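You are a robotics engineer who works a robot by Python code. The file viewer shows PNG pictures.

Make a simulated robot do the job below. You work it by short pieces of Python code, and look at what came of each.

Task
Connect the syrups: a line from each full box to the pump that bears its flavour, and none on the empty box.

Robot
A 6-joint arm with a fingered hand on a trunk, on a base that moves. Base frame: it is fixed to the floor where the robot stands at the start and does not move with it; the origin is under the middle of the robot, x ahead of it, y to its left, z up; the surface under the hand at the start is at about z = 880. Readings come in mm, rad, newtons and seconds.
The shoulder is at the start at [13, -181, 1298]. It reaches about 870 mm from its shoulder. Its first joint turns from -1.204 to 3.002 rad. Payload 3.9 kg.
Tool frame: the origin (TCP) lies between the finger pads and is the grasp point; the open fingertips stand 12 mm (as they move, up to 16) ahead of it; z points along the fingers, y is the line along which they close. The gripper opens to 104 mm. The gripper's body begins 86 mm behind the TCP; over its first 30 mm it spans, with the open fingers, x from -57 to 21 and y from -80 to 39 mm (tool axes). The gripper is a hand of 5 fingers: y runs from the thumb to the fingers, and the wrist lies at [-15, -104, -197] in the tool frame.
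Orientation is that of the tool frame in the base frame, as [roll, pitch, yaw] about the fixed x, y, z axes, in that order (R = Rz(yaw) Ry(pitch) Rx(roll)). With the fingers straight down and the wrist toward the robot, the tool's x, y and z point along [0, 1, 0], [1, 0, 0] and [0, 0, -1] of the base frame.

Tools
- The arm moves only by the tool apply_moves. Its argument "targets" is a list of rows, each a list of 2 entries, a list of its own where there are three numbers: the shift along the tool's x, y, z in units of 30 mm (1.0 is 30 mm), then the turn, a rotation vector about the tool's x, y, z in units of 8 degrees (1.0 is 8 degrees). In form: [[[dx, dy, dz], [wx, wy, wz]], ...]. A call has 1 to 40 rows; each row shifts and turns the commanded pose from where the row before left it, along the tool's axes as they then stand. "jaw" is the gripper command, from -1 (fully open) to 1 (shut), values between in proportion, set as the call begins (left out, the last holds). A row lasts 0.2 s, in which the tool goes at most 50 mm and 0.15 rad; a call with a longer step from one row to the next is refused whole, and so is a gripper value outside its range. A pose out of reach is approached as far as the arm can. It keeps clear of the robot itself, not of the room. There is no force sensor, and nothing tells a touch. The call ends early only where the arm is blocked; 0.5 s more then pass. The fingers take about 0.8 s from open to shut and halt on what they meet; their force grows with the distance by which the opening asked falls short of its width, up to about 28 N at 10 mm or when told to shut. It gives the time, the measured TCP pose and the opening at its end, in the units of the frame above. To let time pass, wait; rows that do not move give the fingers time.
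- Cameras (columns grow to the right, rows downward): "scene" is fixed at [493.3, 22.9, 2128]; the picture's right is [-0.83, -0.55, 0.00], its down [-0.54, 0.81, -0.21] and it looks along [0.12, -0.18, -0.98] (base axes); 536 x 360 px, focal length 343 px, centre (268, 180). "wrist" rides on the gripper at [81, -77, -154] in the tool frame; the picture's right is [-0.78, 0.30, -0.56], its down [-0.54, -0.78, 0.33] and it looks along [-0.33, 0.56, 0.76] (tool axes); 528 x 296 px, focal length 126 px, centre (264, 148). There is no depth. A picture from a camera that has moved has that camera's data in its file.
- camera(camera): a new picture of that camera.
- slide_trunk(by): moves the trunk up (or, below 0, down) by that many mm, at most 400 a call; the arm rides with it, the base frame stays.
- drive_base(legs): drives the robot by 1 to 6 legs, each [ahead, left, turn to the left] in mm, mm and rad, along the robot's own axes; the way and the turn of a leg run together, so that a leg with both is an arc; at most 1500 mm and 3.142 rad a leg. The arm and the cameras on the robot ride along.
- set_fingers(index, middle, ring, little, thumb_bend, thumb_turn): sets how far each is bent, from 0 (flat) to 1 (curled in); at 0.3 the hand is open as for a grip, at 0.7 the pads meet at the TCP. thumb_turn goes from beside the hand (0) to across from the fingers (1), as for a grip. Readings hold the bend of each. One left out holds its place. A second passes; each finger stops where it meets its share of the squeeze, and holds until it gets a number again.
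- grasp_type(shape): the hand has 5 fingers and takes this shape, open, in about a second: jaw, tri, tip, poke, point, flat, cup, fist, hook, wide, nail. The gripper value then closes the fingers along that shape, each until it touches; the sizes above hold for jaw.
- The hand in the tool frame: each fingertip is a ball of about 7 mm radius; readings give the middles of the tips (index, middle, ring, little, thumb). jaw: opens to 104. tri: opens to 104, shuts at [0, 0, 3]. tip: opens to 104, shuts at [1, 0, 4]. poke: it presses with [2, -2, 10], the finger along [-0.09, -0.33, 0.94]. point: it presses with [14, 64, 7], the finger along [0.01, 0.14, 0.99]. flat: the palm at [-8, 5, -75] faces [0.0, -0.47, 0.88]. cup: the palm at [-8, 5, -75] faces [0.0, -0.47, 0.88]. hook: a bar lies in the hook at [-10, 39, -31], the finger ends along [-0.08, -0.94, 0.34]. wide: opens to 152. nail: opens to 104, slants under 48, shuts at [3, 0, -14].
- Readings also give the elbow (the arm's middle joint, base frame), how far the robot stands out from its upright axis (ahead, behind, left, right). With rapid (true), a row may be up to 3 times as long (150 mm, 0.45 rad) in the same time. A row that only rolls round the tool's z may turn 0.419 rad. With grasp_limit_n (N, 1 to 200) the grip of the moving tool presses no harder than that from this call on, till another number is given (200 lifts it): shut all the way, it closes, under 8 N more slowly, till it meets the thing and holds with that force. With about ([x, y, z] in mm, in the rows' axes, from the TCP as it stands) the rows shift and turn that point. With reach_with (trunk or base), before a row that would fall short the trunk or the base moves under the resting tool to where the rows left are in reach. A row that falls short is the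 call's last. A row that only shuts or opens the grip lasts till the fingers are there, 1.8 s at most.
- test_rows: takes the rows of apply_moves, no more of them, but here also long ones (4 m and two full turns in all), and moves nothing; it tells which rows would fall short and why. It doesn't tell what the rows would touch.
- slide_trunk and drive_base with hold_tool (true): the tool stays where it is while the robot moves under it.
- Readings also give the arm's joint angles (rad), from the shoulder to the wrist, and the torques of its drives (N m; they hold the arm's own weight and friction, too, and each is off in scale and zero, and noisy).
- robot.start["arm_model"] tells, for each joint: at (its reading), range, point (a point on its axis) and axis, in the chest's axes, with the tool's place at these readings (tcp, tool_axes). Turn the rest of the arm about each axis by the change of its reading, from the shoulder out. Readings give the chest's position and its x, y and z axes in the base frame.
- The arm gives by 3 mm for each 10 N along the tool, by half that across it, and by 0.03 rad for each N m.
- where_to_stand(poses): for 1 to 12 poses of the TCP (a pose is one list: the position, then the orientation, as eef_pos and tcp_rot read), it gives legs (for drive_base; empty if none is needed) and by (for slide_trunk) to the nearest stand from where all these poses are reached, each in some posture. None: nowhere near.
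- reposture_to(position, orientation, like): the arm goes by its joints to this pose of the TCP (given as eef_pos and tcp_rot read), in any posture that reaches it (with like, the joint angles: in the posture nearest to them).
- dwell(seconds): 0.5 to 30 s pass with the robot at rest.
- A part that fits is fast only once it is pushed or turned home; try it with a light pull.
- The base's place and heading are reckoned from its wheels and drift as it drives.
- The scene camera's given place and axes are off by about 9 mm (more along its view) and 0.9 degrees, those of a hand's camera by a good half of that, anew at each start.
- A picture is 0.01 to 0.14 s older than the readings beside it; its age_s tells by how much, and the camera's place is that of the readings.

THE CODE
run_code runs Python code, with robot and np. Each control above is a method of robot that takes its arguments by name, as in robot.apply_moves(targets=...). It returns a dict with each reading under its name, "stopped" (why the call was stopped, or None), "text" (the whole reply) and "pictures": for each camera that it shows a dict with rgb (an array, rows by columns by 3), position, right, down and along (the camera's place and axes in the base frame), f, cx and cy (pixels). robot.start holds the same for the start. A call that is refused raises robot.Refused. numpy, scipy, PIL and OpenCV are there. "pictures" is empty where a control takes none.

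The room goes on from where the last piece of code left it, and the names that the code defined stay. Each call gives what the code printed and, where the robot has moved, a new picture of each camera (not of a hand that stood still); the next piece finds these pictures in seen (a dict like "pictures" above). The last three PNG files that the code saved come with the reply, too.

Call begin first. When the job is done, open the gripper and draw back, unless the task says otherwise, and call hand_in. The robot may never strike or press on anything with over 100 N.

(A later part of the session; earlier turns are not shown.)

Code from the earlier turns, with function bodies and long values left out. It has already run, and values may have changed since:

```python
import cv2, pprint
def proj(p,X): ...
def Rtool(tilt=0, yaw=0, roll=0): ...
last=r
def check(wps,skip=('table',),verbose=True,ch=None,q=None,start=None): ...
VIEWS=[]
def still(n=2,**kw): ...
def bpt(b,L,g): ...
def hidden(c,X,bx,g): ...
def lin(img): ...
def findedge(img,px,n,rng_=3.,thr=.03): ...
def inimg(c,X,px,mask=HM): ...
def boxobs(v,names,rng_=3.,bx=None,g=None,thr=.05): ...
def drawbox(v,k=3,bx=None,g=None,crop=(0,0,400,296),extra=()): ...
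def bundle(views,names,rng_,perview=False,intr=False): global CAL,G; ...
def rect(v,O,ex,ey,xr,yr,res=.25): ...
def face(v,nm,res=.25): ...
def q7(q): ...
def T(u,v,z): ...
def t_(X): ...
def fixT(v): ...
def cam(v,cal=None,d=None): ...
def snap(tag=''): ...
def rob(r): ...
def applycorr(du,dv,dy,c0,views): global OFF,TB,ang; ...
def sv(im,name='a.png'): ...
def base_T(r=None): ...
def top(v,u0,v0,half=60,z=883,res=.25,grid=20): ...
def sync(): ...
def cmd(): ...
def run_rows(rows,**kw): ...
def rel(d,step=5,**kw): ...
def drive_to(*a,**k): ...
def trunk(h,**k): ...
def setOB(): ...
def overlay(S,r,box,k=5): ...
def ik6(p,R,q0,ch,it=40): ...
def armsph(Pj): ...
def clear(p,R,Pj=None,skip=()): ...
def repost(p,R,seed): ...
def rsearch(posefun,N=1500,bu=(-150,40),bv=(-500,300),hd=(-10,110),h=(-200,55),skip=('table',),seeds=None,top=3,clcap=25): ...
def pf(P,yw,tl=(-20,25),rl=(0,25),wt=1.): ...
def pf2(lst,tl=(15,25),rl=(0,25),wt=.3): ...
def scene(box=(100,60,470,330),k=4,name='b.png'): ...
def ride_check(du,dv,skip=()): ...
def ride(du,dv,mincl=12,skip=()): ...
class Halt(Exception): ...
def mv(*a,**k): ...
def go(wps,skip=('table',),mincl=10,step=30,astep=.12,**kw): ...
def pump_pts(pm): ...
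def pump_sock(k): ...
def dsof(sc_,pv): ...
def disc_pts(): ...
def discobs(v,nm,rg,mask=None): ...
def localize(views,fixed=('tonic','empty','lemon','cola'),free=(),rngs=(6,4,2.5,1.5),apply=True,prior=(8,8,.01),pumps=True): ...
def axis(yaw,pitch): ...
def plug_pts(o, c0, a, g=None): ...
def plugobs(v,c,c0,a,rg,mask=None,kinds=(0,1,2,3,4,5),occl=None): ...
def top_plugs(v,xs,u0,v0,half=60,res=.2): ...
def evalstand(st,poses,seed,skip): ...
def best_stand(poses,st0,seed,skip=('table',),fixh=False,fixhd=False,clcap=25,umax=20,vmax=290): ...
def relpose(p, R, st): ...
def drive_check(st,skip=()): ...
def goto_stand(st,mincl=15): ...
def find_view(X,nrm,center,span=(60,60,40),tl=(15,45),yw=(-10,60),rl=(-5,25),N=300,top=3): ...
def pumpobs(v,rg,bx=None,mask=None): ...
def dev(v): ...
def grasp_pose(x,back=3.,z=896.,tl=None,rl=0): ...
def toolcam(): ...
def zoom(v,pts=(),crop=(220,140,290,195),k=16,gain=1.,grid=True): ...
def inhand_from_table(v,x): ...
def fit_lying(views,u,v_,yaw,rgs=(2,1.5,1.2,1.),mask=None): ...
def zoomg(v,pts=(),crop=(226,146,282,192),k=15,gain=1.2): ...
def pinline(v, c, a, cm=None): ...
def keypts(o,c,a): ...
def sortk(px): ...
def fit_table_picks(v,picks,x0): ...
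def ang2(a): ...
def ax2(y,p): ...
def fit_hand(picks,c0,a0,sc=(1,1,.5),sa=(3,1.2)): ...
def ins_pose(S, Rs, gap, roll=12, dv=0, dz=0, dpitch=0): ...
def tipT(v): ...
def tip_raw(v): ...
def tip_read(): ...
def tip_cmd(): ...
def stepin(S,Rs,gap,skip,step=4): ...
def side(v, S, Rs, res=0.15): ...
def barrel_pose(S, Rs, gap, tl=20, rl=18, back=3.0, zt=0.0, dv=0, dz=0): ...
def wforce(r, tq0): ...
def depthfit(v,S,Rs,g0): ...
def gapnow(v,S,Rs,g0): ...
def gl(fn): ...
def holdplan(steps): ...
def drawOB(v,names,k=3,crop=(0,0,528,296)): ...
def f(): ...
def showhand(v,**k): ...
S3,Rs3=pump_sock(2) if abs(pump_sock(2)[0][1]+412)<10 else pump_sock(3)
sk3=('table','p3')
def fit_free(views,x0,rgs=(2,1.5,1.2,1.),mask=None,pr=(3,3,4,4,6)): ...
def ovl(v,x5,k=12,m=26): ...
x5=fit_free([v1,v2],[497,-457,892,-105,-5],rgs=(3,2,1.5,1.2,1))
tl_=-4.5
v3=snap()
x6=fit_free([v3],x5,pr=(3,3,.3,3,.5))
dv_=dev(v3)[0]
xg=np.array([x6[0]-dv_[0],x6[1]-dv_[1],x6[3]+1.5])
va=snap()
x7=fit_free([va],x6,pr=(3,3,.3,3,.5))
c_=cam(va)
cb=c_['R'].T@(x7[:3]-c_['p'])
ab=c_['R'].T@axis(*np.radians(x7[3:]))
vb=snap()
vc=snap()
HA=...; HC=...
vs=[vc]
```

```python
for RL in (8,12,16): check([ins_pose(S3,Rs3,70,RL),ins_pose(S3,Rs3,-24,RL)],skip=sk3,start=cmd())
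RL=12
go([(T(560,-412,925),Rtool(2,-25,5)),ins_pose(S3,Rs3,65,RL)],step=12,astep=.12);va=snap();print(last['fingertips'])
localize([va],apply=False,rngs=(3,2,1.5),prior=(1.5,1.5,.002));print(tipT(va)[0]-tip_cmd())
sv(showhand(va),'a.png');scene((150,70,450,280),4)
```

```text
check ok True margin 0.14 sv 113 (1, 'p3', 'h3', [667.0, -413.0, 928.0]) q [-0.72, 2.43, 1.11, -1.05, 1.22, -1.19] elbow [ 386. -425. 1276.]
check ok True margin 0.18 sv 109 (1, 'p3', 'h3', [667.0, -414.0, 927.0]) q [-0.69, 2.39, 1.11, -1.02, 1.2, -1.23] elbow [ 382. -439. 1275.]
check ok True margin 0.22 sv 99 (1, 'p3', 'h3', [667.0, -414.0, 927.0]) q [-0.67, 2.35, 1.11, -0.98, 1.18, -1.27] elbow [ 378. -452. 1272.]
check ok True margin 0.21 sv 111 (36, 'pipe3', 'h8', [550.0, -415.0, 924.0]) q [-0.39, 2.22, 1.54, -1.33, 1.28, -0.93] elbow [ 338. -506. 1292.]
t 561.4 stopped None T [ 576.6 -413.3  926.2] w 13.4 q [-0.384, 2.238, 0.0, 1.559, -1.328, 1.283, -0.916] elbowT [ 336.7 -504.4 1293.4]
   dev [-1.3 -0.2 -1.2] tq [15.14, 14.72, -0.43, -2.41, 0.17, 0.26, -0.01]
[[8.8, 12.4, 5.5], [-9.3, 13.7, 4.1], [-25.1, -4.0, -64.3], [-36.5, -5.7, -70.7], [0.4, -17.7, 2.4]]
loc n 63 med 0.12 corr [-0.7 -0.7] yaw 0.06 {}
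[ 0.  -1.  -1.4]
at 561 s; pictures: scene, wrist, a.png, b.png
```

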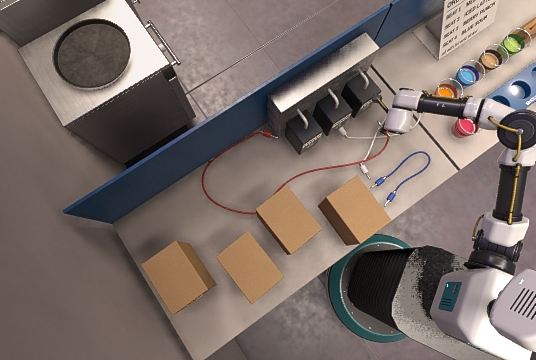

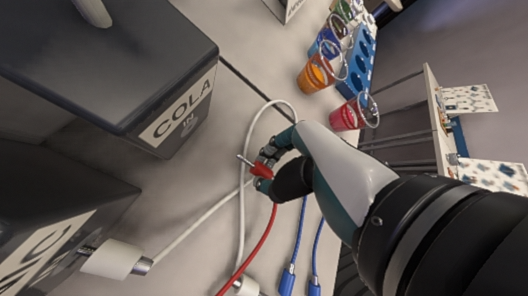

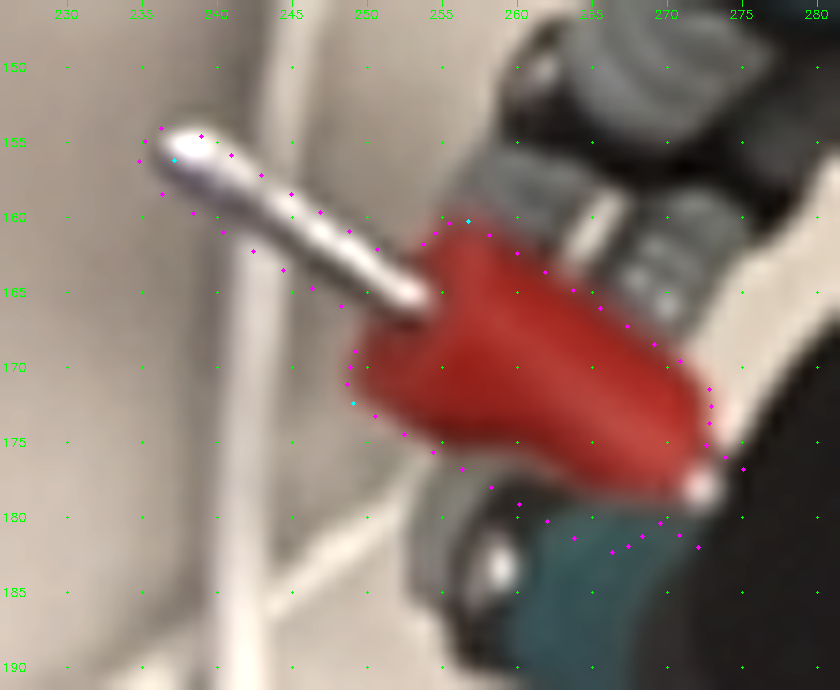

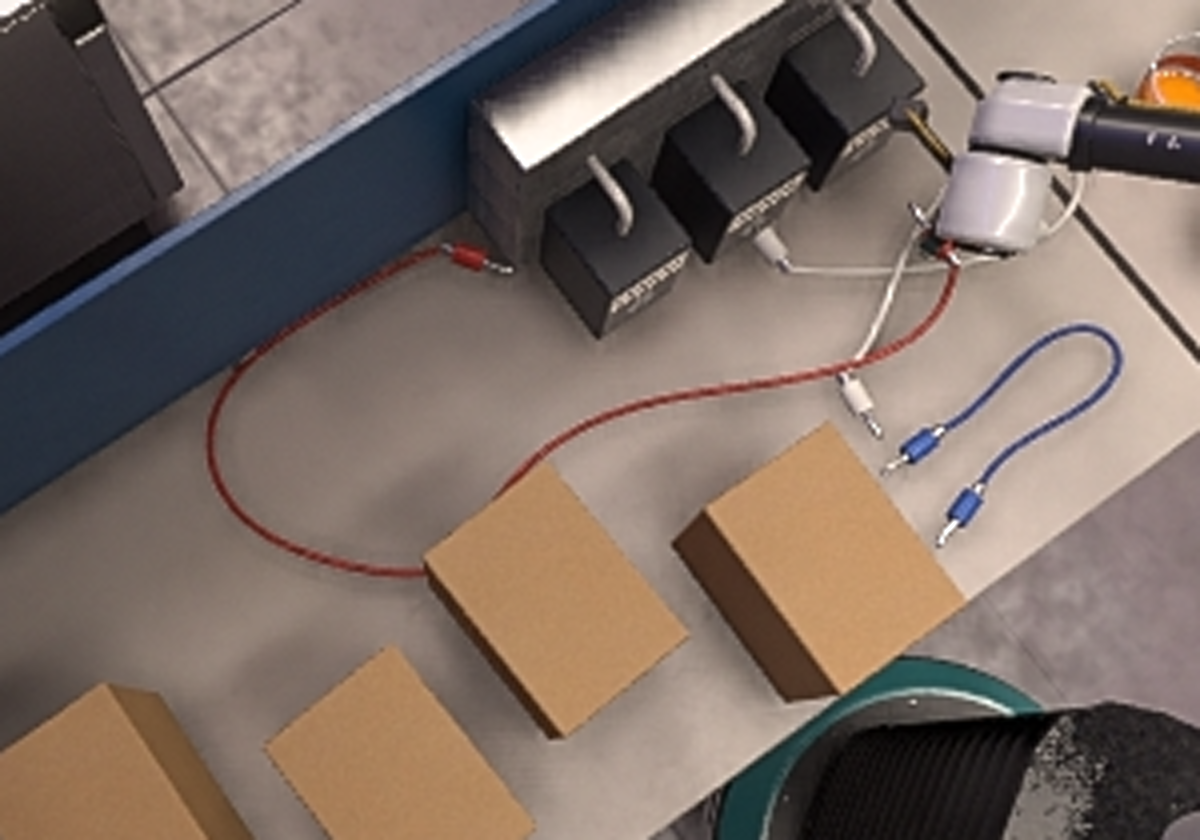

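```python
HC,HA=fit_hand(np.array([[238.0,155.8],[256.6,160.1],[249.0,172.2]]),HC,HA,sc=(1,1,.5),sa=(3,1.0))
vs=[]
for g in (105,85,65):
    go([ins_pose(S3,Rs3,g,RL)],step=12);vs.append(snap())
localize(vs,apply=True,rngs=(3,2,1.5),prior=(3,3,.004))
S3,Rs3=pump_sock(2) if abs(pump_sock(2)[0][1]+412)<10 else pump_sock(3)
print(tipT(vs[-1])[0]-tip_cmd(),tip_cmd()-S3)
def showsock(v,S,Rs,k=14,m=18):
    c_=cam(v);th=np.linspace(0,6.28,16);P_=np.concatenate([proj(c_,S+r_*(np.outer(np.cos(th),Rs[:,1])+np.outer(np.sin(th),Rs[:,2]))) for r_ in (3.5,15)]);cx,cy=P_.mean(0).round().astype(int)
    return zoomg(v,[(P_,(255,0,255))],crop=(cx-m,cy-m,cx+m,cy+m),k=k,gain=1.8)
sv(np.concatenate([showsock(v,S3,Rs3) for v in vs],1),'a.png');sv(showhand(vs[-1]),'c.png')
```

```text
in hand [-1.  -0.8  3.8  3.7  1.1] from [-0.5 -0.8  3.5  2.2  1.4] res [-1.4 -0.5  2.1  0.8  0.9 -0.1] tip [43.5  2.   4.6]
check ok True margin 0.40 sv 87 (73, 'pipe3', 'h8', [558.0, -413.0, 928.0]) q [-0.24, 2.11, 1.72, -1.47, 1.38, -0.84] elbow [ 318. -542. 1279.]
t 562.7 stopped None T [ 539.4 -413.5  927.2] w 13.3 q [-0.25, 2.131, 0.0, 1.724, -1.457, 1.374, -0.826] elbowT [ 318.6 -539.1 1283.5]
   dev [ 0.9 -0.6 -0.5] tq [13.72, 14.69, -0.37, -1.8, 0.1, 0.31, 0.01]
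check ok True margin 0.40 sv 94 (74, 'pipe3', 'h8', [558.0, -413.0, 928.0]) q [-0.32, 2.17, 1.63, -1.4, 1.32, -0.9] elbow [ 328. -524. 1288.]
t 563.5 stopped None T [ 558.7 -412.9  926.6] w 13.3 q [-0.319, 2.19, 0.0, 1.639, -1.391, 1.319, -0.883] elbowT [ 326.4 -520.2 1293. ]
   dev [ 0.2  0.1 -1.1] tq [14.95, 14.27, -0.53, -2.04, 0.06, 0.22, -0.03]
check ok True margin 0.35 sv 110 (58, 'pipe3', 'h8', [578.0, -413.0, 928.0]) q [-0.38, 2.22, 1.55, -1.34, 1.27, -0.95] elbow [ 338. -508. 1292.]
t 564.4 stopped None T [ 579.4 -413.9  927.5] w 13.3 q [-0.384, 2.236, 0.0, 1.555, -1.332, 1.276, -0.941] elbowT [ 335.8 -502.5 1295. ]
   dev [ 0.9 -0.8 -0.2] tq [15.79, 14.0, -0.39, -2.36, 0.01, 0.22, 0.02]
loc n 184 med 0.15 corr [-1.3  0.1] yaw 0.02 {}
[ 2.5 -0.9 -1.1] [-66.3   0.5   0. ]
at 564 s; pictures: scene, wrist, a.png, c.png
```

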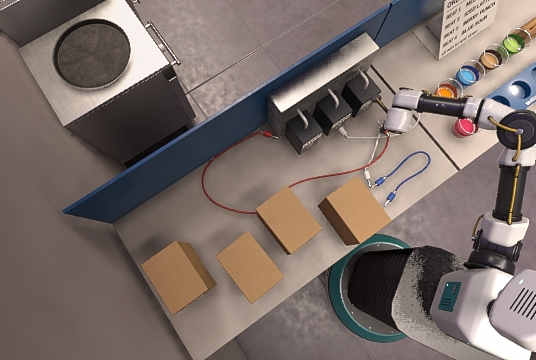

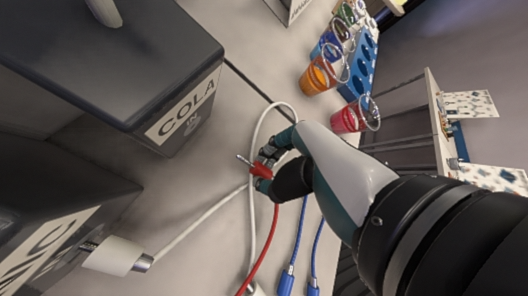

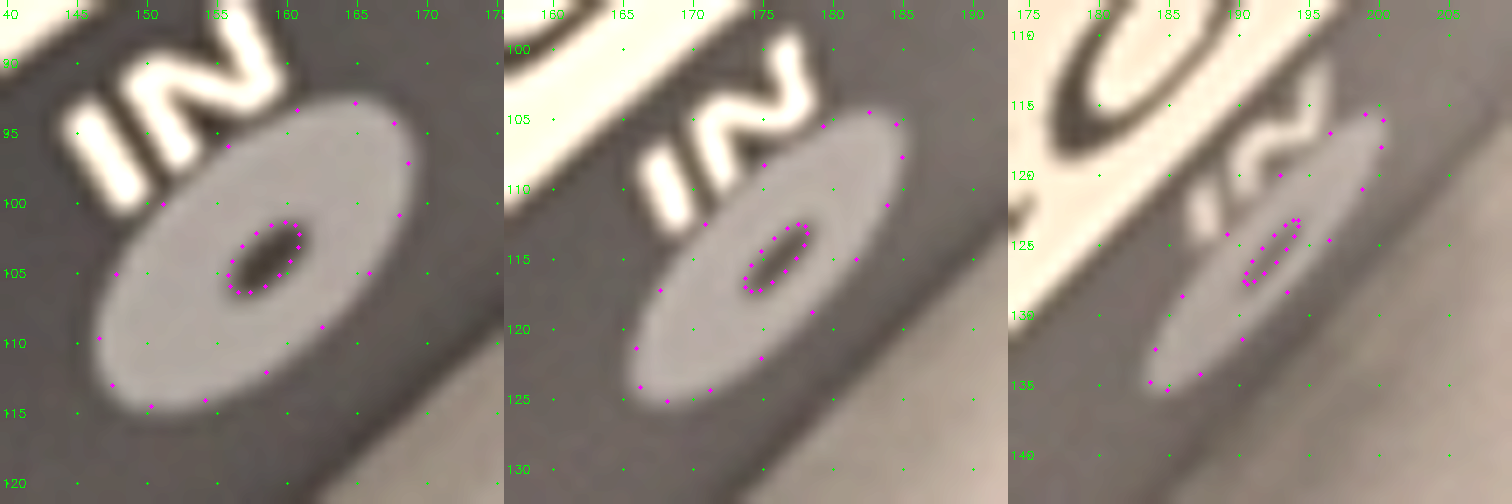

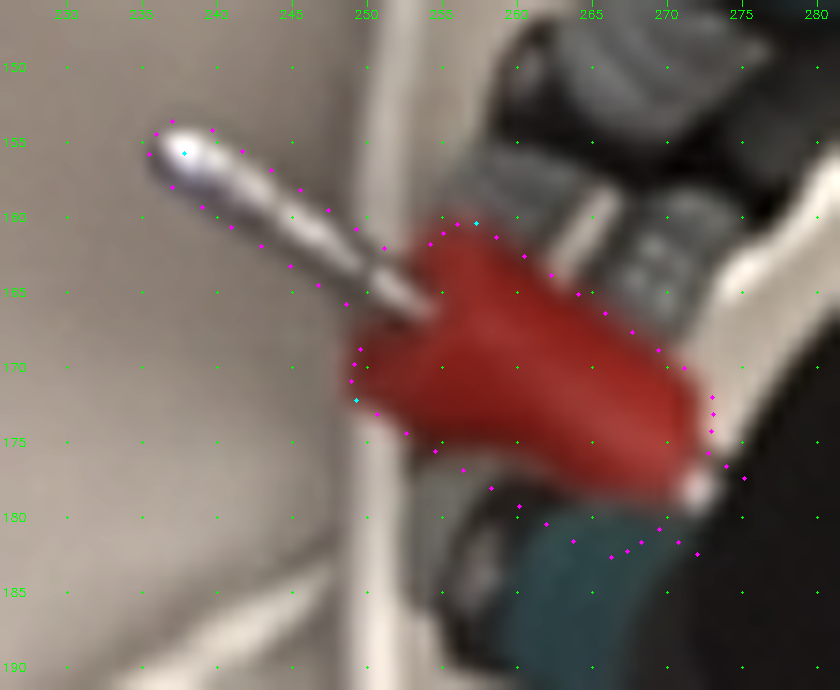

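```python
DV,DZ=0.9,1.0
v0=stepin(S3,Rs3,25,sk3,step=10);v1=stepin(S3,Rs3,6,sk3,step=6);tq0=np.array(last['joint torques'] if 'joint torques' in last else [v for k,v in last.items() if 'torq' in k][0])
v2=stepin(S3,Rs3,-2,sk3,step=2.7);print(wforce(last,tq0))
v3=stepin(S3,Rs3,-7,sk3,step=2.5);print(wforce(last,tq0))
sv(np.concatenate([np.concatenate([showhand(v0,k=12),showhand(v1,k=12)],1),np.concatenate([showhand(v2,k=12),showhand(v3,k=12)],1)],0),'a.png')
```

```text
check ok True margin 0.26 sv 114 (35, 'pipe3', 'h8', [618.0, -412.0, 929.0]) q [-0.52, 2.31, 1.36, -1.2, 1.21, -1.08] elbow [ 357. -475. 1291.]
t 565.7 stopped None T [ 618.1 -413.   928.8] w 13.3 q [-0.517, 2.321, 0.0, 1.368, -1.196, 1.218, -1.07] elbowT [ 354.2 -473.5 1294. ]
   dev [-0.4 -0.7  0.1] tq [17.72, 13.19, -0.46, -3.09, 0.04, 0.1, -0.05]
   gap 25 camread [ 2.3 -0.2 -0.1] read [-0.4 -0.7  0.1] [[9.1, 12.6, 4.1], [-8.7, 13.4, 4.2], [0.6, -17.3, 1.7]]
check ok True margin 0.23 sv 117 (30, 'p3', 'h3', [637.0, -412.0, 929.0]) q [-0.58, 2.34, 1.27, -1.13, 1.2, -1.14] elbow [ 366. -461. 1287.]
t 568.1 stopped None T [ 637.5 -412.3  928.4] w 13.5 q [-0.576, 2.353, 0.0, 1.281, -1.133, 1.206, -1.129] elbowT [ 365.  -461.6 1289.7]
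   dev [-0.   0.2 -0.3] tq [18.98, 13.14, -0.53, -3.24, 0.01, 0.09, 0.05]
   gap 6 camread [ 1.2 -0.4 -0.2] read [-0.   0.1 -0.3] [[9.1, 12.6, 4.1], [-8.7, 13.4, 4.2], [0.6, -17.3, 1.7]]
check ok True margin 0.21 sv 116 (22, 'p3', 'h3', [645.0, -412.0, 929.0]) q [-0.61, 2.35, 1.23, -1.1, 1.2, -1.17] elbow [ 370. -455. 1285.]
t 570.4 stopped None T [ 643.7 -412.3  927.9] w 13.5 q [-0.604, 2.363, 0.0, 1.243, -1.108, 1.203, -1.155] elbowT [ 365.1 -453.1 1286.9]
   dev [-1.8  0.2 -0.8] tq [19.07, 13.53, -0.52, -4.71, -0.09, -0.48, 0.19]
   gap -2 camread [-0.4 -2.  -1.3] read [-1.8  0.1 -0.8] [[8.9, 11.8, 3.9], [-7.3, 12.8, 3.5], [-0.8, -17.4, 1.7]]
[-3.  -0.2 -0.9]
check ok True margin 0.20 sv 115 (17, 'p3', 'h3', [650.0, -413.0, 929.0]) q [-0.63, 2.36, 1.2, -1.08, 1.19, -1.19] elbow [ 372. -451. 1283.]
t 571.1 stopped None T [ 647.4 -413.2  927.1] w 12.9 q [-0.623, 2.37, 0.0, 1.218, -1.087, 1.201, -1.175] elbowT [ 370.3 -452.8 1285.1]
   dev [-3.1 -0.7 -1.6] tq [21.42, 14.19, -0.46, -5.61, -0.42, -1.28, 0.39]
   gap -7 camread [-1.7 -0.5 -3.4] read [-3.1 -0.7 -1.7] [[8.9, 11.8, 3.9], [-9.3, 14.2, 5.0], [-2.7, -16.3, 2.0]]
[-7.   0.1 -1.4]
at 571 s; pictures: scene, wrist, a.png
```

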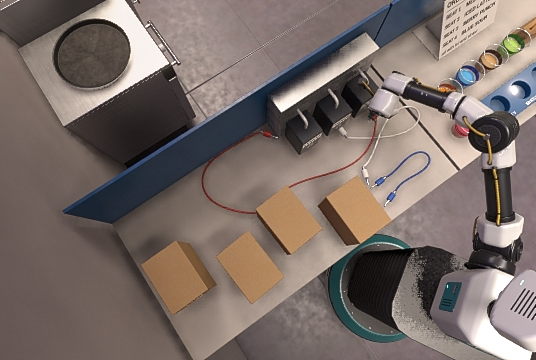

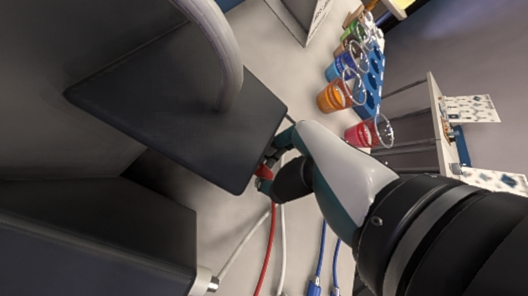

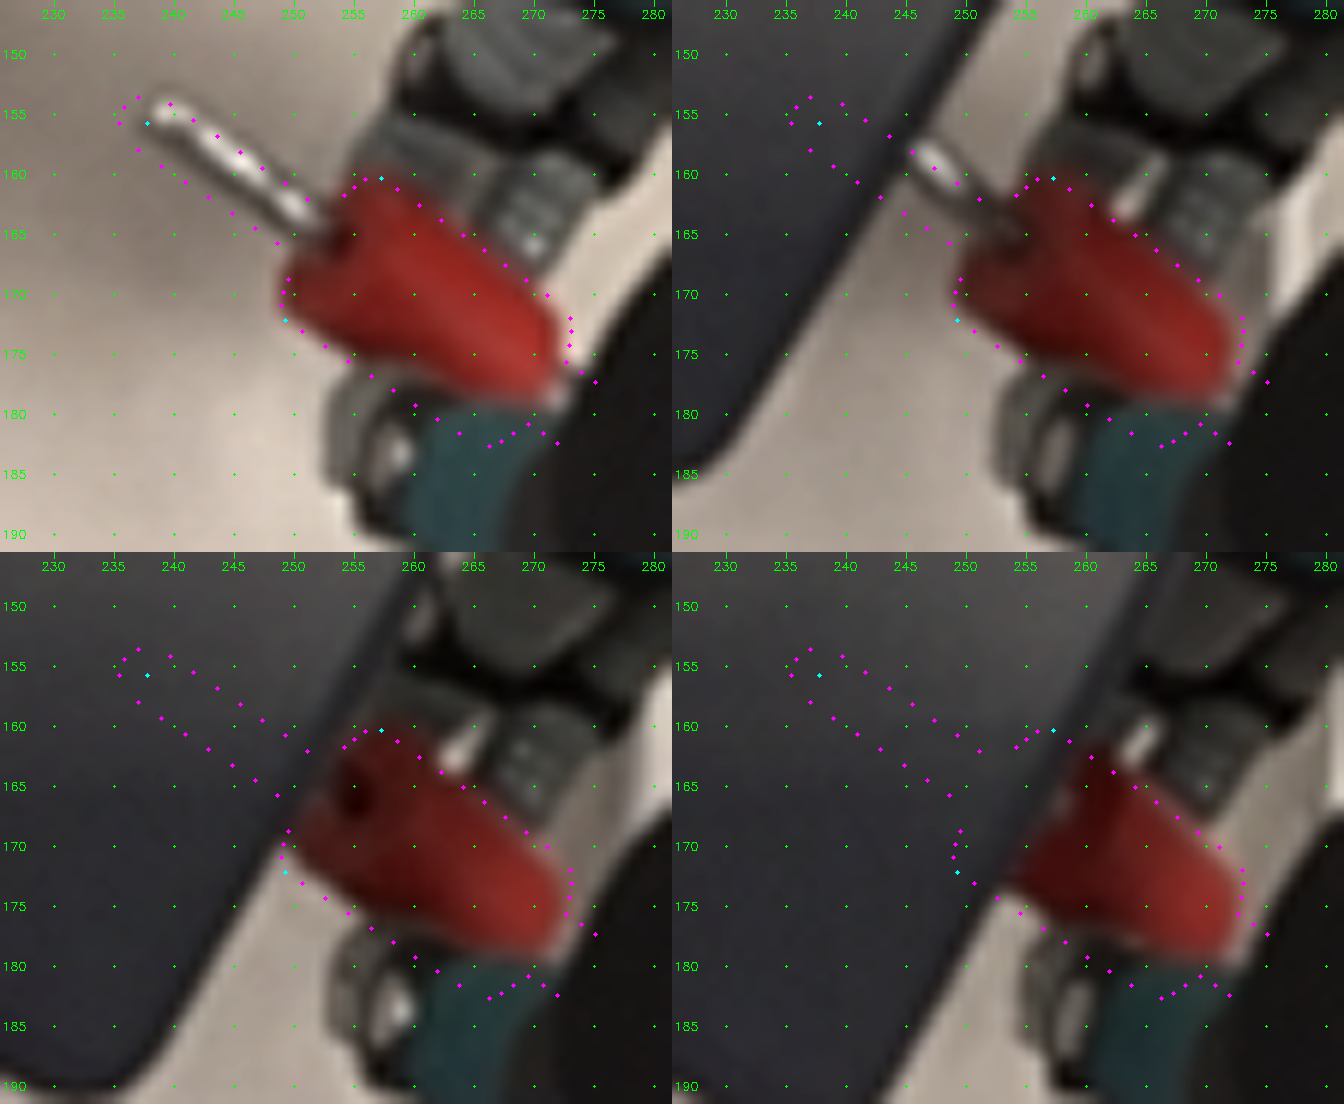

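```python
go([ins_pose(S3,Rs3,28,RL,DV,DZ)],step=12,skip=sk3,mincl=-6);va=snap();print(last['fingertips'])
sv(np.concatenate([showhand(v0,k=20,crop=(230,146,280,186)),showhand(va,k=20,crop=(230,146,280,186))],0),'a.png')
```

```text
check ok True margin 0.23 sv 117 (31, 'pipe3', 'h8', [633.0, -412.0, 929.0]) q [-0.51, 2.31, 1.37, -1.2, 1.21, -1.07] elbow [ 355. -476. 1292.]
t 572.1 stopped None T [ 616.4 -412.7  929.6] w 14.1 q [-0.504, 2.316, 0.0, 1.384, -1.206, 1.222, -1.058] elbowT [ 352.8 -477.3 1297.1]
   dev [ 0.9 -0.3  0.9] tq [16.62, 13.89, -0.39, -3.27, 0.2, 0.22, -0.08]
[[9.2, 12.6, 3.7], [-9.7, 13.6, 2.8], [-25.1, -4.0, -64.3], [-36.5, -5.7, -70.7], [2.1, -17.0, 2.9]]
at 573 s; pictures: scene, wrist, a.png
```

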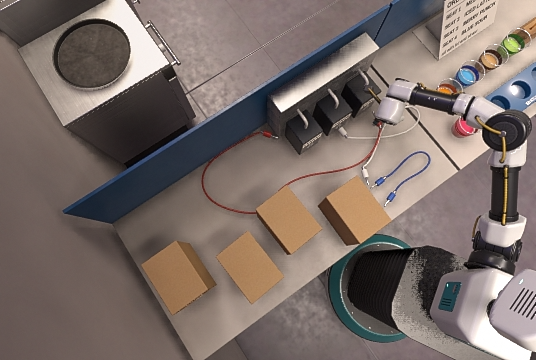

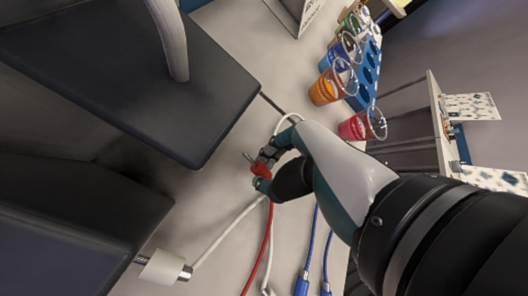

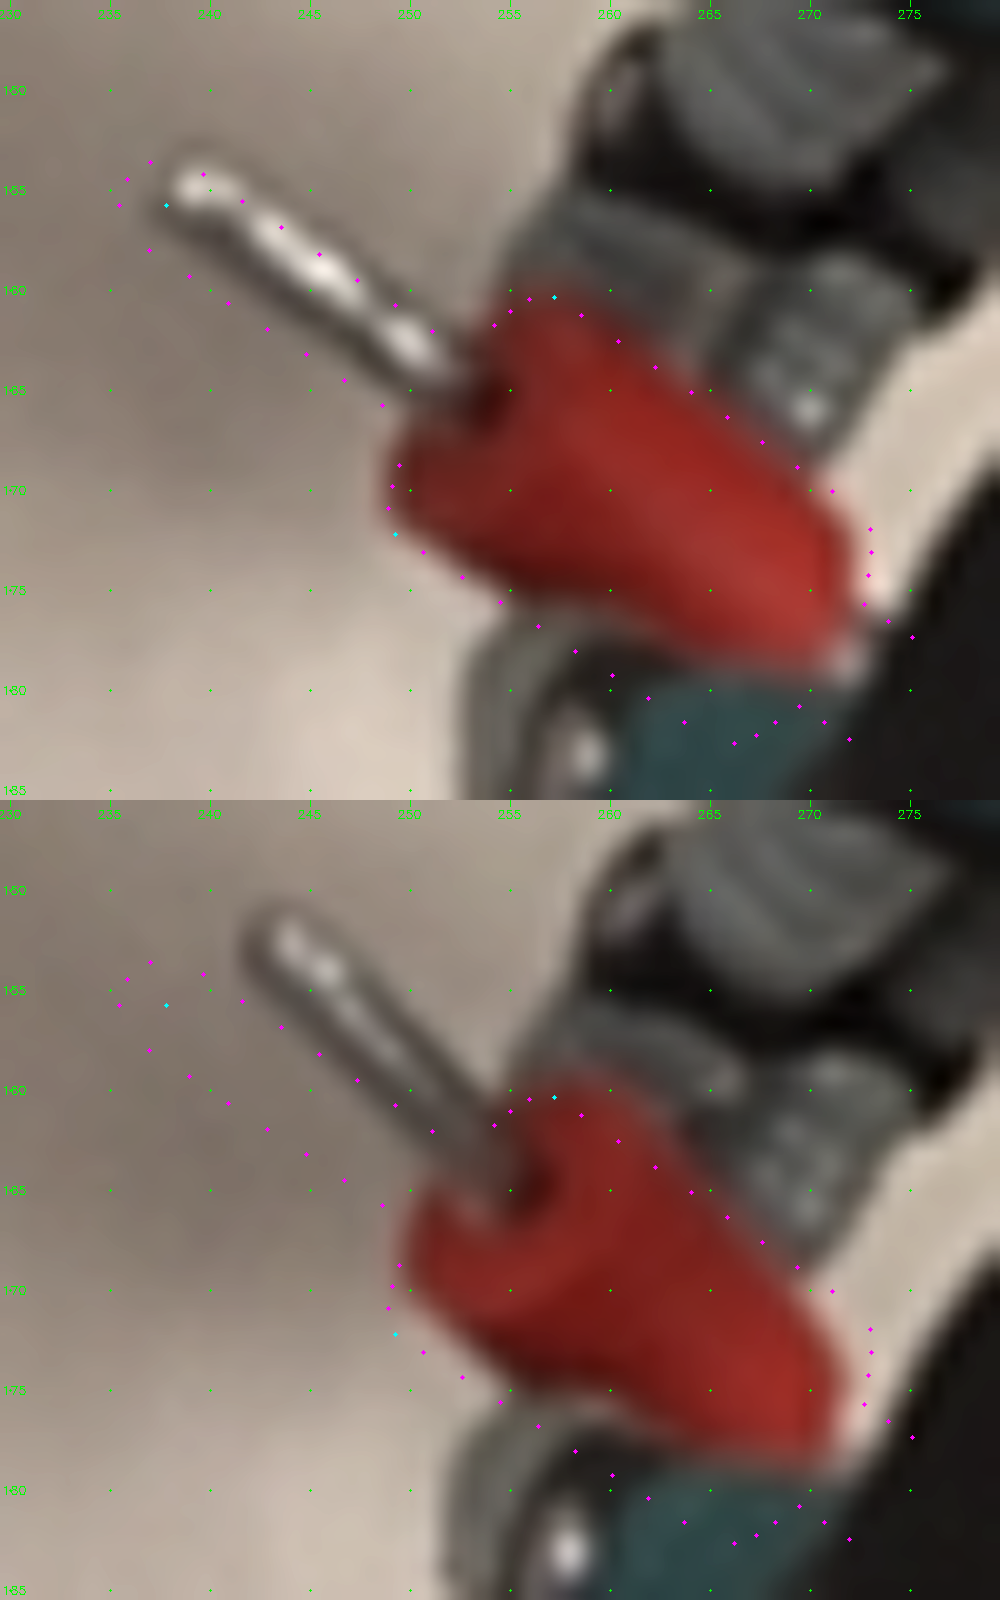

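```python
seq=VIEWS[-13:]
ims=[]
for i,v in enumerate(seq):
    im=zoom(v,[(np.array([[237.2,156.2],[256.4,160.2],[248.9,172.3],[272.5,172]]),(0,255,0))],crop=(230,146,282,186),k=7,gain=1.3).copy();cv2.putText(im,str(i)+' u%.0f'%v['pT'][0],(3,270),0,.6,(255,255,0),2);ims.append(im)
while len(ims)%4: ims.append(0*ims[0])
sv(np.concatenate([np.concatenate(ims[i:i+4],1) for i in range(0,len(ims),4)],0),'a.png')
print({k:v for k,v in last.items() if k not in('text','pictures')})
```

```text
{'stopped': None, 'time': 572.1, 'eef_pos': [434.8, -589.7, 929.6], 'tcp_rot': [-2.937, -0.034, -0.3], 'grip_width': 14.1, 'shape': 'tri', 'bend': [0.65, 0.66, 1.0, 1.0, 0.62, 1.0], 'fingertips': [[9.2, 12.6, 3.7], [-9.7, 13.6, 2.8], [-25.1, -4.0, -64.3], [-36.5, -5.7, -70.7], [2.1, -17.0, 2.9]], 'joint angles': [-0.504, 2.316, 0.0, 1.384, -1.206, 1.222, -1.058], 'joint torques': [16.62, 13.89, -0.39, -3.27, 0.2, 0.22, -0.08], 'elbow': [165.2, -558.9, 1297.1], "joints allow a turn about the tool's z of": [3.491, -0.873], 'trunk travel left (down, up)': [-240.0, 217.0], 'robot x, y, heading': [-101.0, -171.2, 0.166], 'stands out': [514.0, 319.0, 284.0, 557.0], 'chest position': [-94.2, -173.7, 1135.0], 'chest axes': [[0.9785, 0.1637, -0.1253], [-0.1645, 0.9864, 0.0039], [0.1242, 0.0168, 0.9921]]}
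at 573 s; pictures: a.png
```

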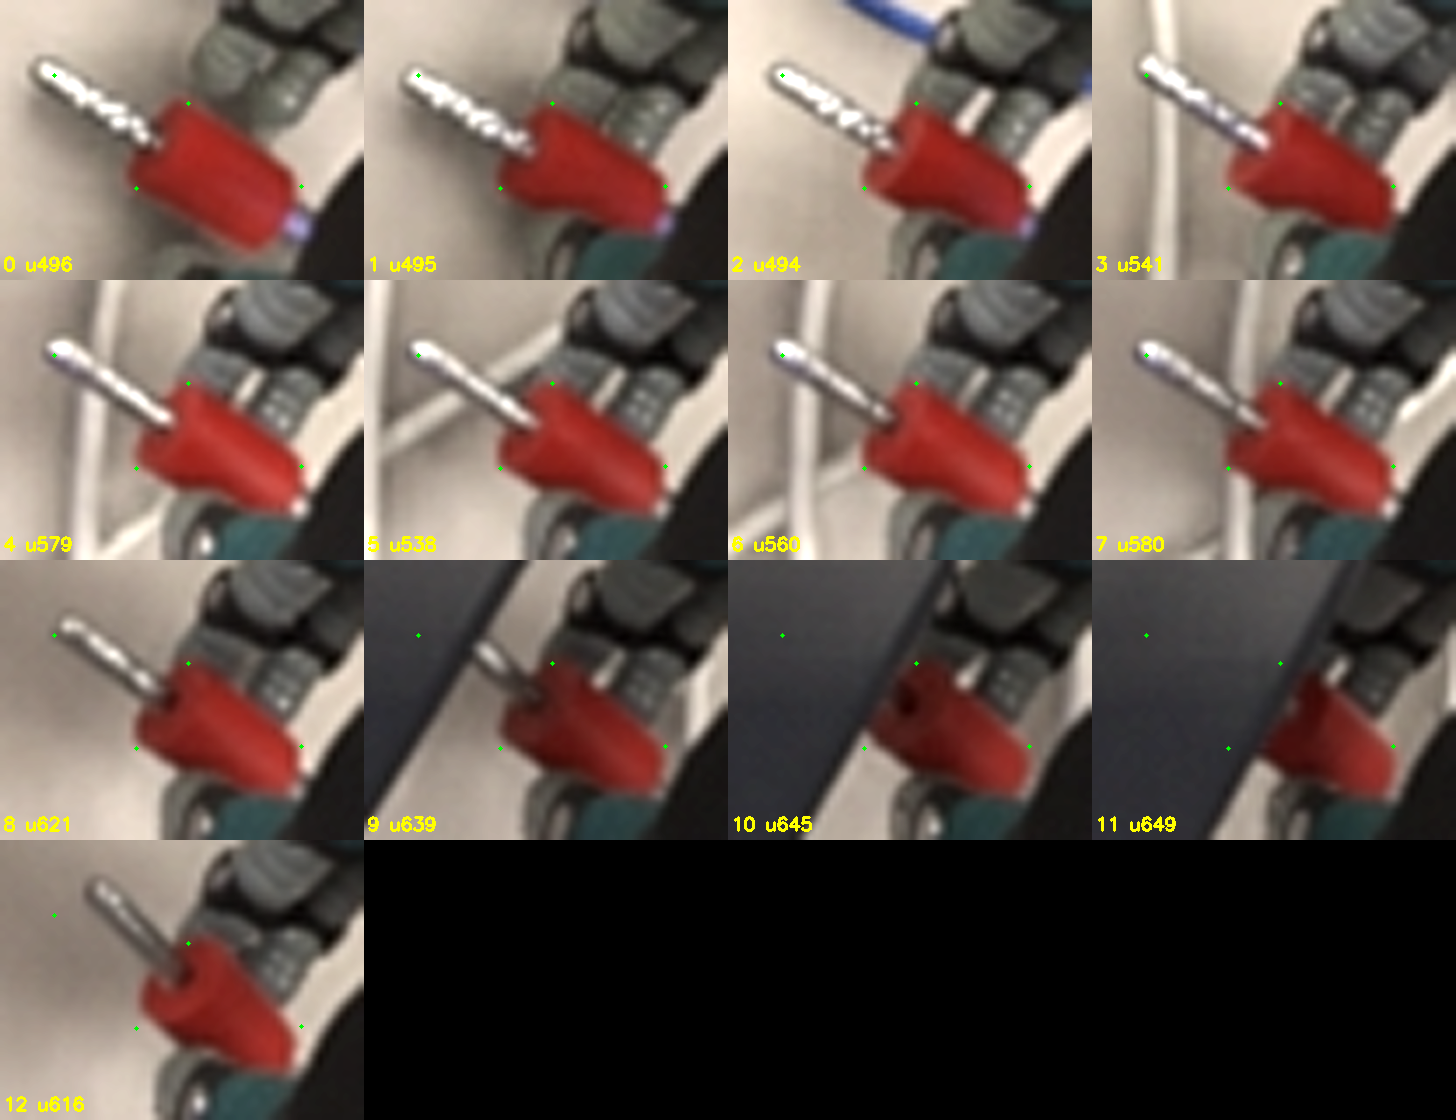

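```python
go([(T(560,-415,922),Rtool(0,-25,3)),(T(530,-430,918),Rtool(-3,-60,0)),(T(500,-458,910),Rtool(-8,-100,0)),(T(497,-460,898),Rtool(-8,-102,0))],step=18,astep=.14,mincl=3,skip=sk3)
va=snap();print(last['fingertips']);still(3,jaw=.36)
go([(T(496,-450,925),Rtool(8,-100,2))],step=10)
v1=snap();sv(np.concatenate([showhand(va),showhand(v1)],0),'a.png');scene((150,70,450,280),4)
```

```text
check ok True margin 0.20 sv 67 (26, 'pipe3', 'h8', [553.0, -419.0, 921.0]) q [-0.41, 1.85, 1.27, -0.79, 1.7, 0.3] elbow [ 319. -580. 1193.]
t 578.3 stopped None T [ 497.6 -459.   897.3] w 13.8 q [-0.419, 1.862, 0.0, 1.279, -0.784, 1.693, 0.316] elbowT [ 322.3 -579.7 1198.1]
   dev [ 0.6  1.  -0.7] tq [11.22, 17.13, -0.44, -1.83, 0.94, 0.58, 0.01]
[[6.5, 12.6, 4.4], [-9.9, 13.7, 3.9], [-25.1, -4.0, -64.3], [-36.5, -5.7, -70.7], [-1.2, -15.6, 2.5]]
t 580.9 stopped None T [ 498.2 -459.5  898.2] w 32.7 q [-0.415, 1.861, 0.0, 1.279, -0.787, 1.695, 0.316] elbowT [ 317.5 -579.2 1195.1]
check ok True margin 0.32 sv 76 (57, 'cups', 'h8', [497.0, -458.0, 905.0]) q [-0.49, 2.06, 1.33, -0.81, 1.69, 0.48] elbow [ 341. -539. 1240.]
t 582.1 stopped None T [ 497.9 -449.7  925.5] w 32.7 q [-0.478, 2.065, 0.0, 1.349, -0.81, 1.688, 0.494] elbowT [ 339.7 -540.2 1240.7]
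   dev [1.9 0.3 0.5] tq [13.58, 15.64, -0.43, -2.23, 0.94, 0.6, -0.04]
at 582 s; pictures: scene, wrist, a.png, b.png
```

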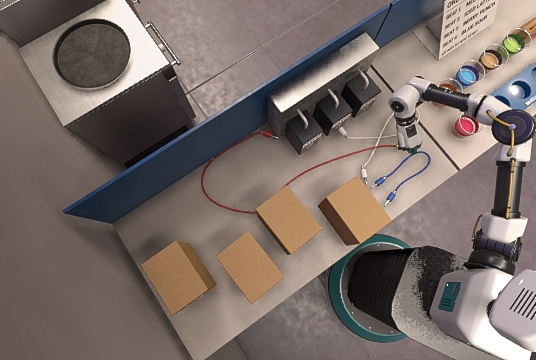

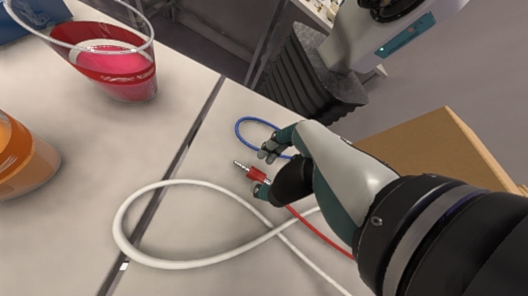

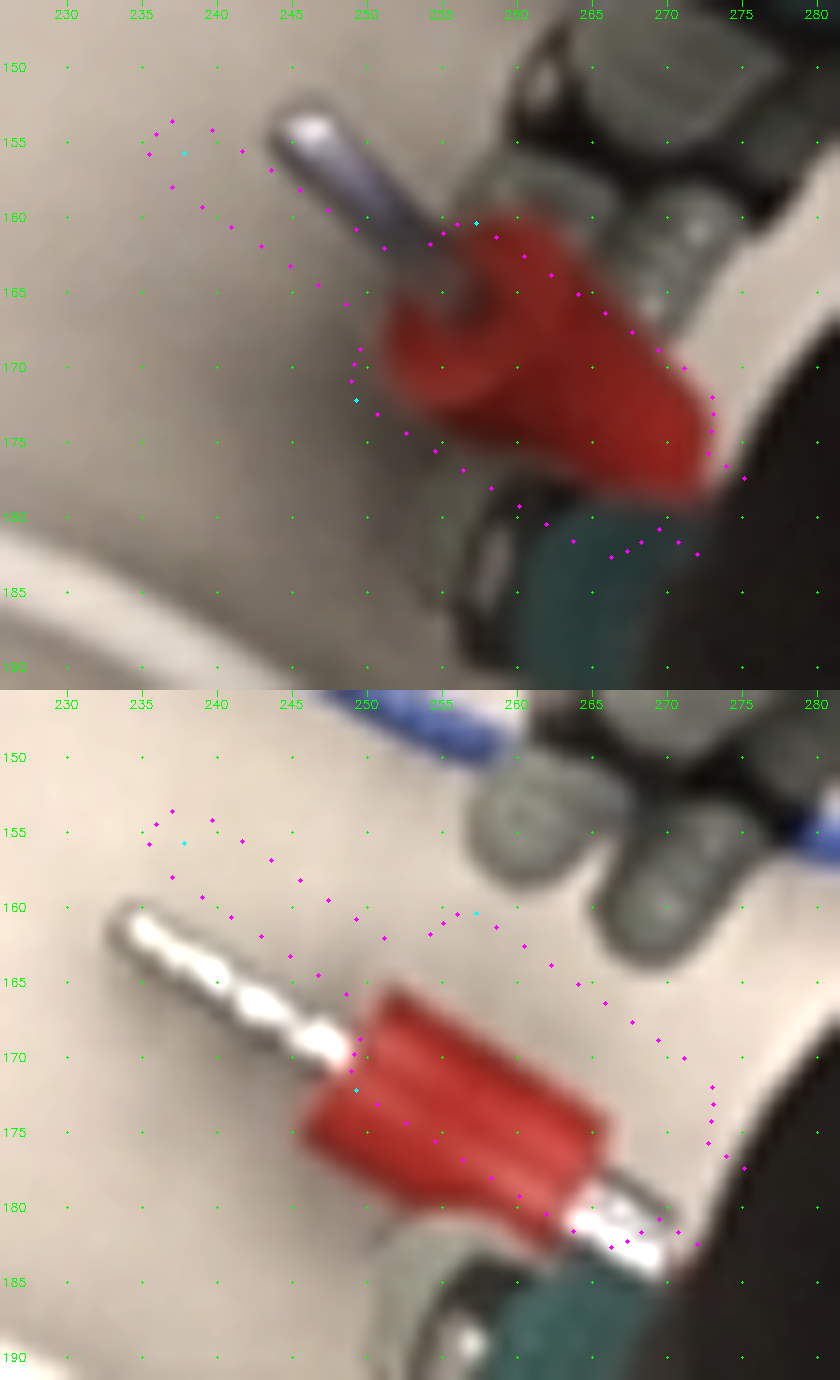

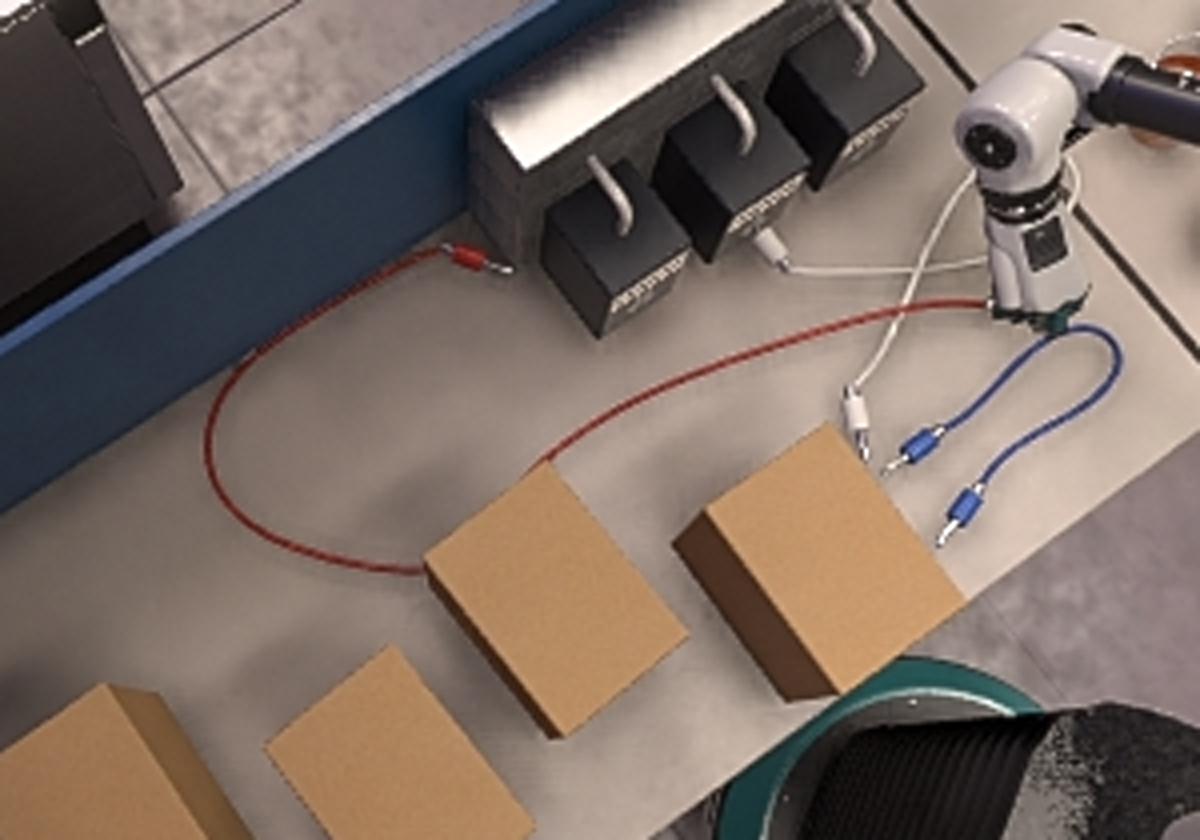

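```python
go([(T(478,-440,930),Rtool(20,-20,-5))],step=15)
v2=snap();localize([v1,v2],apply=False,rngs=(3,2,1.5),prior=(1.5,1.5,.002))
x5=fit_free([v1,v2],[497,-449,892.5,-105,-8],rgs=(3,2,1.5,1.2,1))
sv(np.concatenate([ovl(v,x5) for v in (v1,v2)],1),'a.png')
```

```text
check ok True margin 0.27 sv 93 (75, 'pipe3', 'w3', [493.0, -448.0, 926.0]) q [-0.36, 2.3, 1.97, -1.55, 1.53, -0.01] elbow [ 332. -490. 1311.]
t 584.9 stopped None T [ 477.9 -440.4  930.4] w 32.7 q [-0.367, 2.323, 0.0, 1.977, -1.534, 1.52, 0.007] elbowT [ 332.  -484.1 1315.6]
   dev [-0.1 -0.4  0.4] tq [13.3, 12.48, -0.47, -1.85, 0.15, 0.62, -0.01]
loc n 54 med 0.13 corr [0.3 0.5] yaw 0.02 {}
plug3d [ 497.  -447.9  891.9 -106.8   -9.7] n 49 med 0.16
at 585 s; pictures: scene, wrist, a.png
```

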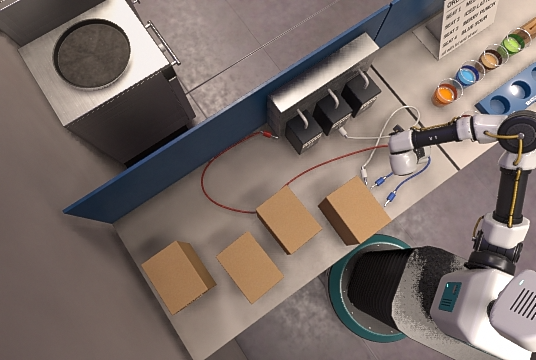

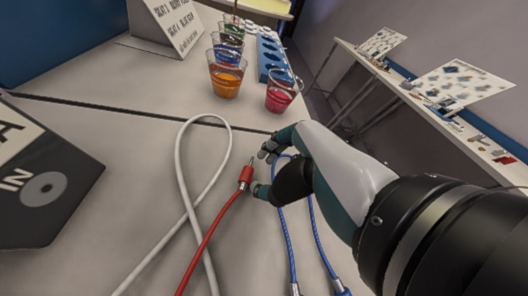

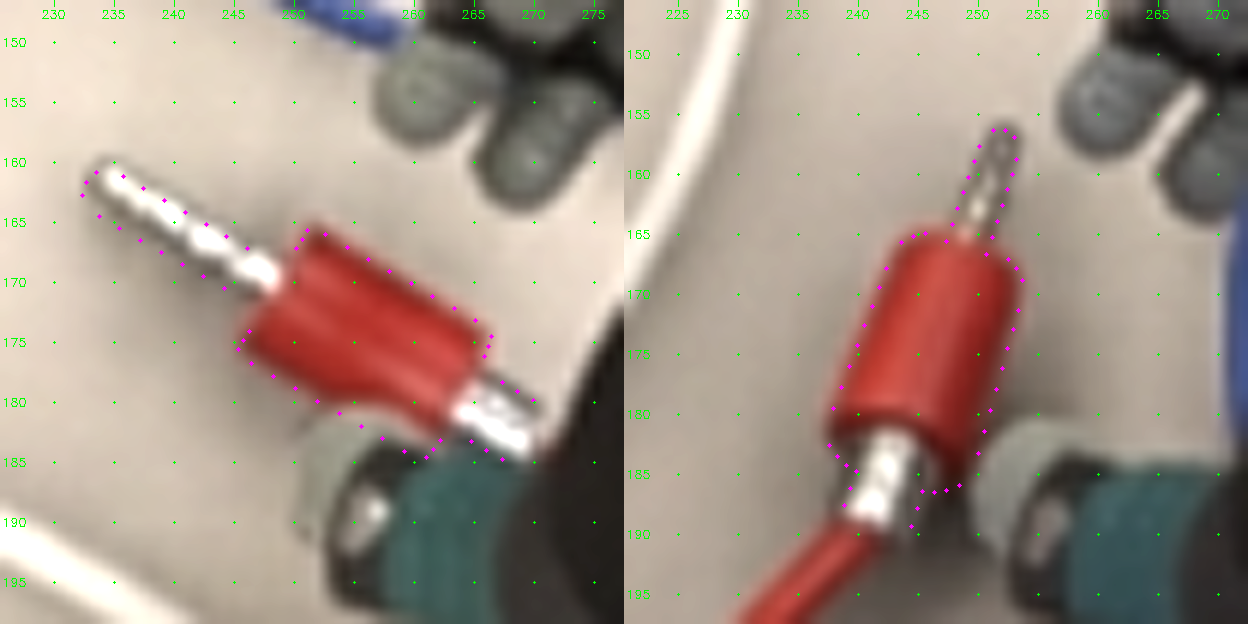

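```python
LOC=dict(apply=False,rngs=(3,2,1.5),prior=(1.5,1.5,.002))
def inhand(v,x):
    c_=cam(v);return c_['R'].T@(x[:3]-c_['p']),c_['R'].T@axis(*np.radians(x[3:]))
def pregrasp(x5,relp=7,rl=0,above=30,mincl=5,skip=('table',),tgt=(0,-.5,3.3)):
    global HC,HA
    tl_=x5[4]+relp;xg=x5[[0,1,3]]
    go([grasp_pose(xg,0,x5[2]+3+above,tl_,rl)],step=15,mincl=mincl,skip=skip)
    v3=snap();localize([v3],**LOC);x6=fit_free([v3],x5,pr=(3,3,.3,3,.5),rgs=(3,2,1.5,1.2));dv_=dev(v3)[0]
    xg=np.array([x6[0]-dv_[0],x6[1]-dv_[1],x6[3]+1.])
    go([grasp_pose(xg,0,x5[2]+4,tl_,rl)],step=8,mincl=mincl,skip=skip)
    va=snap();localize([va],**LOC);x7=fit_free([va],x6,pr=(3,3,.3,3,.5))
    cb,ab=inhand(va,x7);print('in hand before closing',cb,np.degrees(ang2(ab)),dev(va))
    HC,HA=cb,ab;im=showhand(va,k=12)
    p,R=cmd();d_=cb-np.array(tgt);d_[1]*=.5
    if np.linalg.norm(d_)<6: mv([(p+R@d_,R)],step=4,test=False);HC=cb-d_
    return x7,im
x5[2]=892.3
x7,im0=pregrasp(x5,7)
va=snap();still(4,jaw=.82);vb=snap();print(last['fingertips'])
rel([0,0,28],step=10);vc=snap();print(last['fingertips'])
sv(np.concatenate([np.concatenate([im0,showhand(va,k=12)],1),np.concatenate([showhand(vb,k=12),showhand(vc,k=12)],1)],0),'a.png');sv(showhand(vc,k=20,crop=(230,146,280,186)),'c.png')
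```

```text
check ok True margin 0.27 sv 78 (78, 'cups', 'h8', [497.0, -448.0, 925.0]) q [-0.39, 1.91, 1.3, -0.76, 1.71, 0.47] elbow [ 322. -572. 1211.]
t 588.3 stopped None T [ 498.2 -448.1  925.8] w 32.7 q [-0.377, 1.911, 0.0, 1.314, -0.764, 1.71, 0.489] elbowT [ 320.1 -572.6 1213.4]
   dev [ 1.2 -0.2  0.5] tq [11.85, 18.39, -0.32, -1.71, 1.09, 0.39, -0.01]
loc n 37 med 0.22 corr [-1.2 -0.6] yaw 0.05 {}
plug3d [ 496.  -447.4  892.3 -108.3   -9.7] n 24 med 0.07
check ok True margin 0.34 sv 78 (60, 'cups', 'h8', [495.0, -446.0, 896.0]) q [-0.47, 1.91, 1.31, -0.74, 1.63, 0.45] elbow [ 328. -570. 1206.]
t 589.5 stopped None T [ 495.  -445.1  895.8] w 32.7 q [-0.461, 1.915, 0.0, 1.321, -0.74, 1.632, 0.466] elbowT [ 323.7 -569.3 1205.6]
   dev [-0.   0.9 -0.5] tq [12.93, 16.62, -0.42, -1.46, 0.96, 0.44, 0.01]
loc n 19 med 0.09 corr [ 0.5 -0.2] yaw -0.01 {}
plug3d [ 495.9 -448.4  892.2 -109.    -9.7] n 28 med 0.15
in hand before closing [0.9 0.8 5.7] [1.6 7.1] (array([ 1.9, -2. ,  1.7]), array([-0.1,  0. , -0.1]))
t 590.0 stopped None T [ 493.4 -446.9  895.9] w 32.7 q [-0.457, 1.906, 0.0, 1.325, -0.749, 1.632, 0.468] elbowT [ 327.8 -568.3 1205.7]
   dev [-0.7 -0.3  2.1] tq [11.86, 16.67, -0.34, -1.44, 1.11, 0.38, -0.03]
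t 592.0 stopped None T [ 493.4 -446.6  896. ] w 15.1 q [-0.457, 1.908, 0.0, 1.325, -0.747, 1.632, 0.468] elbowT [ 327.8 -568.3 1205.7]
[[7.3, 13.1, 4.4], [-8.9, 13.6, 3.6], [-24.9, -5.6, -64.3], [-37.4, -6.0, -70.8], [-0.1, -17.2, 0.8]]
t 593.1 stopped None T [ 494.1 -447.2  922.2] w 14.5 q [-0.365, 1.894, 0.0, 1.33, -0.778, 1.707, 0.511] elbowT [ 318.6 -576.4 1209.6]
   dev [-0.  -0.7  0.4] tq [12.53, 17.11, -0.4, -1.27, 1.01, 0.56, 0.07]
[[9.0, 12.7, 3.9], [-8.4, 12.9, 3.9], [-25.5, -4.8, -66.2], [-36.8, -6.4, -71.6], [0.3, -16.4, 2.6]]
at 593 s; pictures: scene, wrist, a.png, c.png
```

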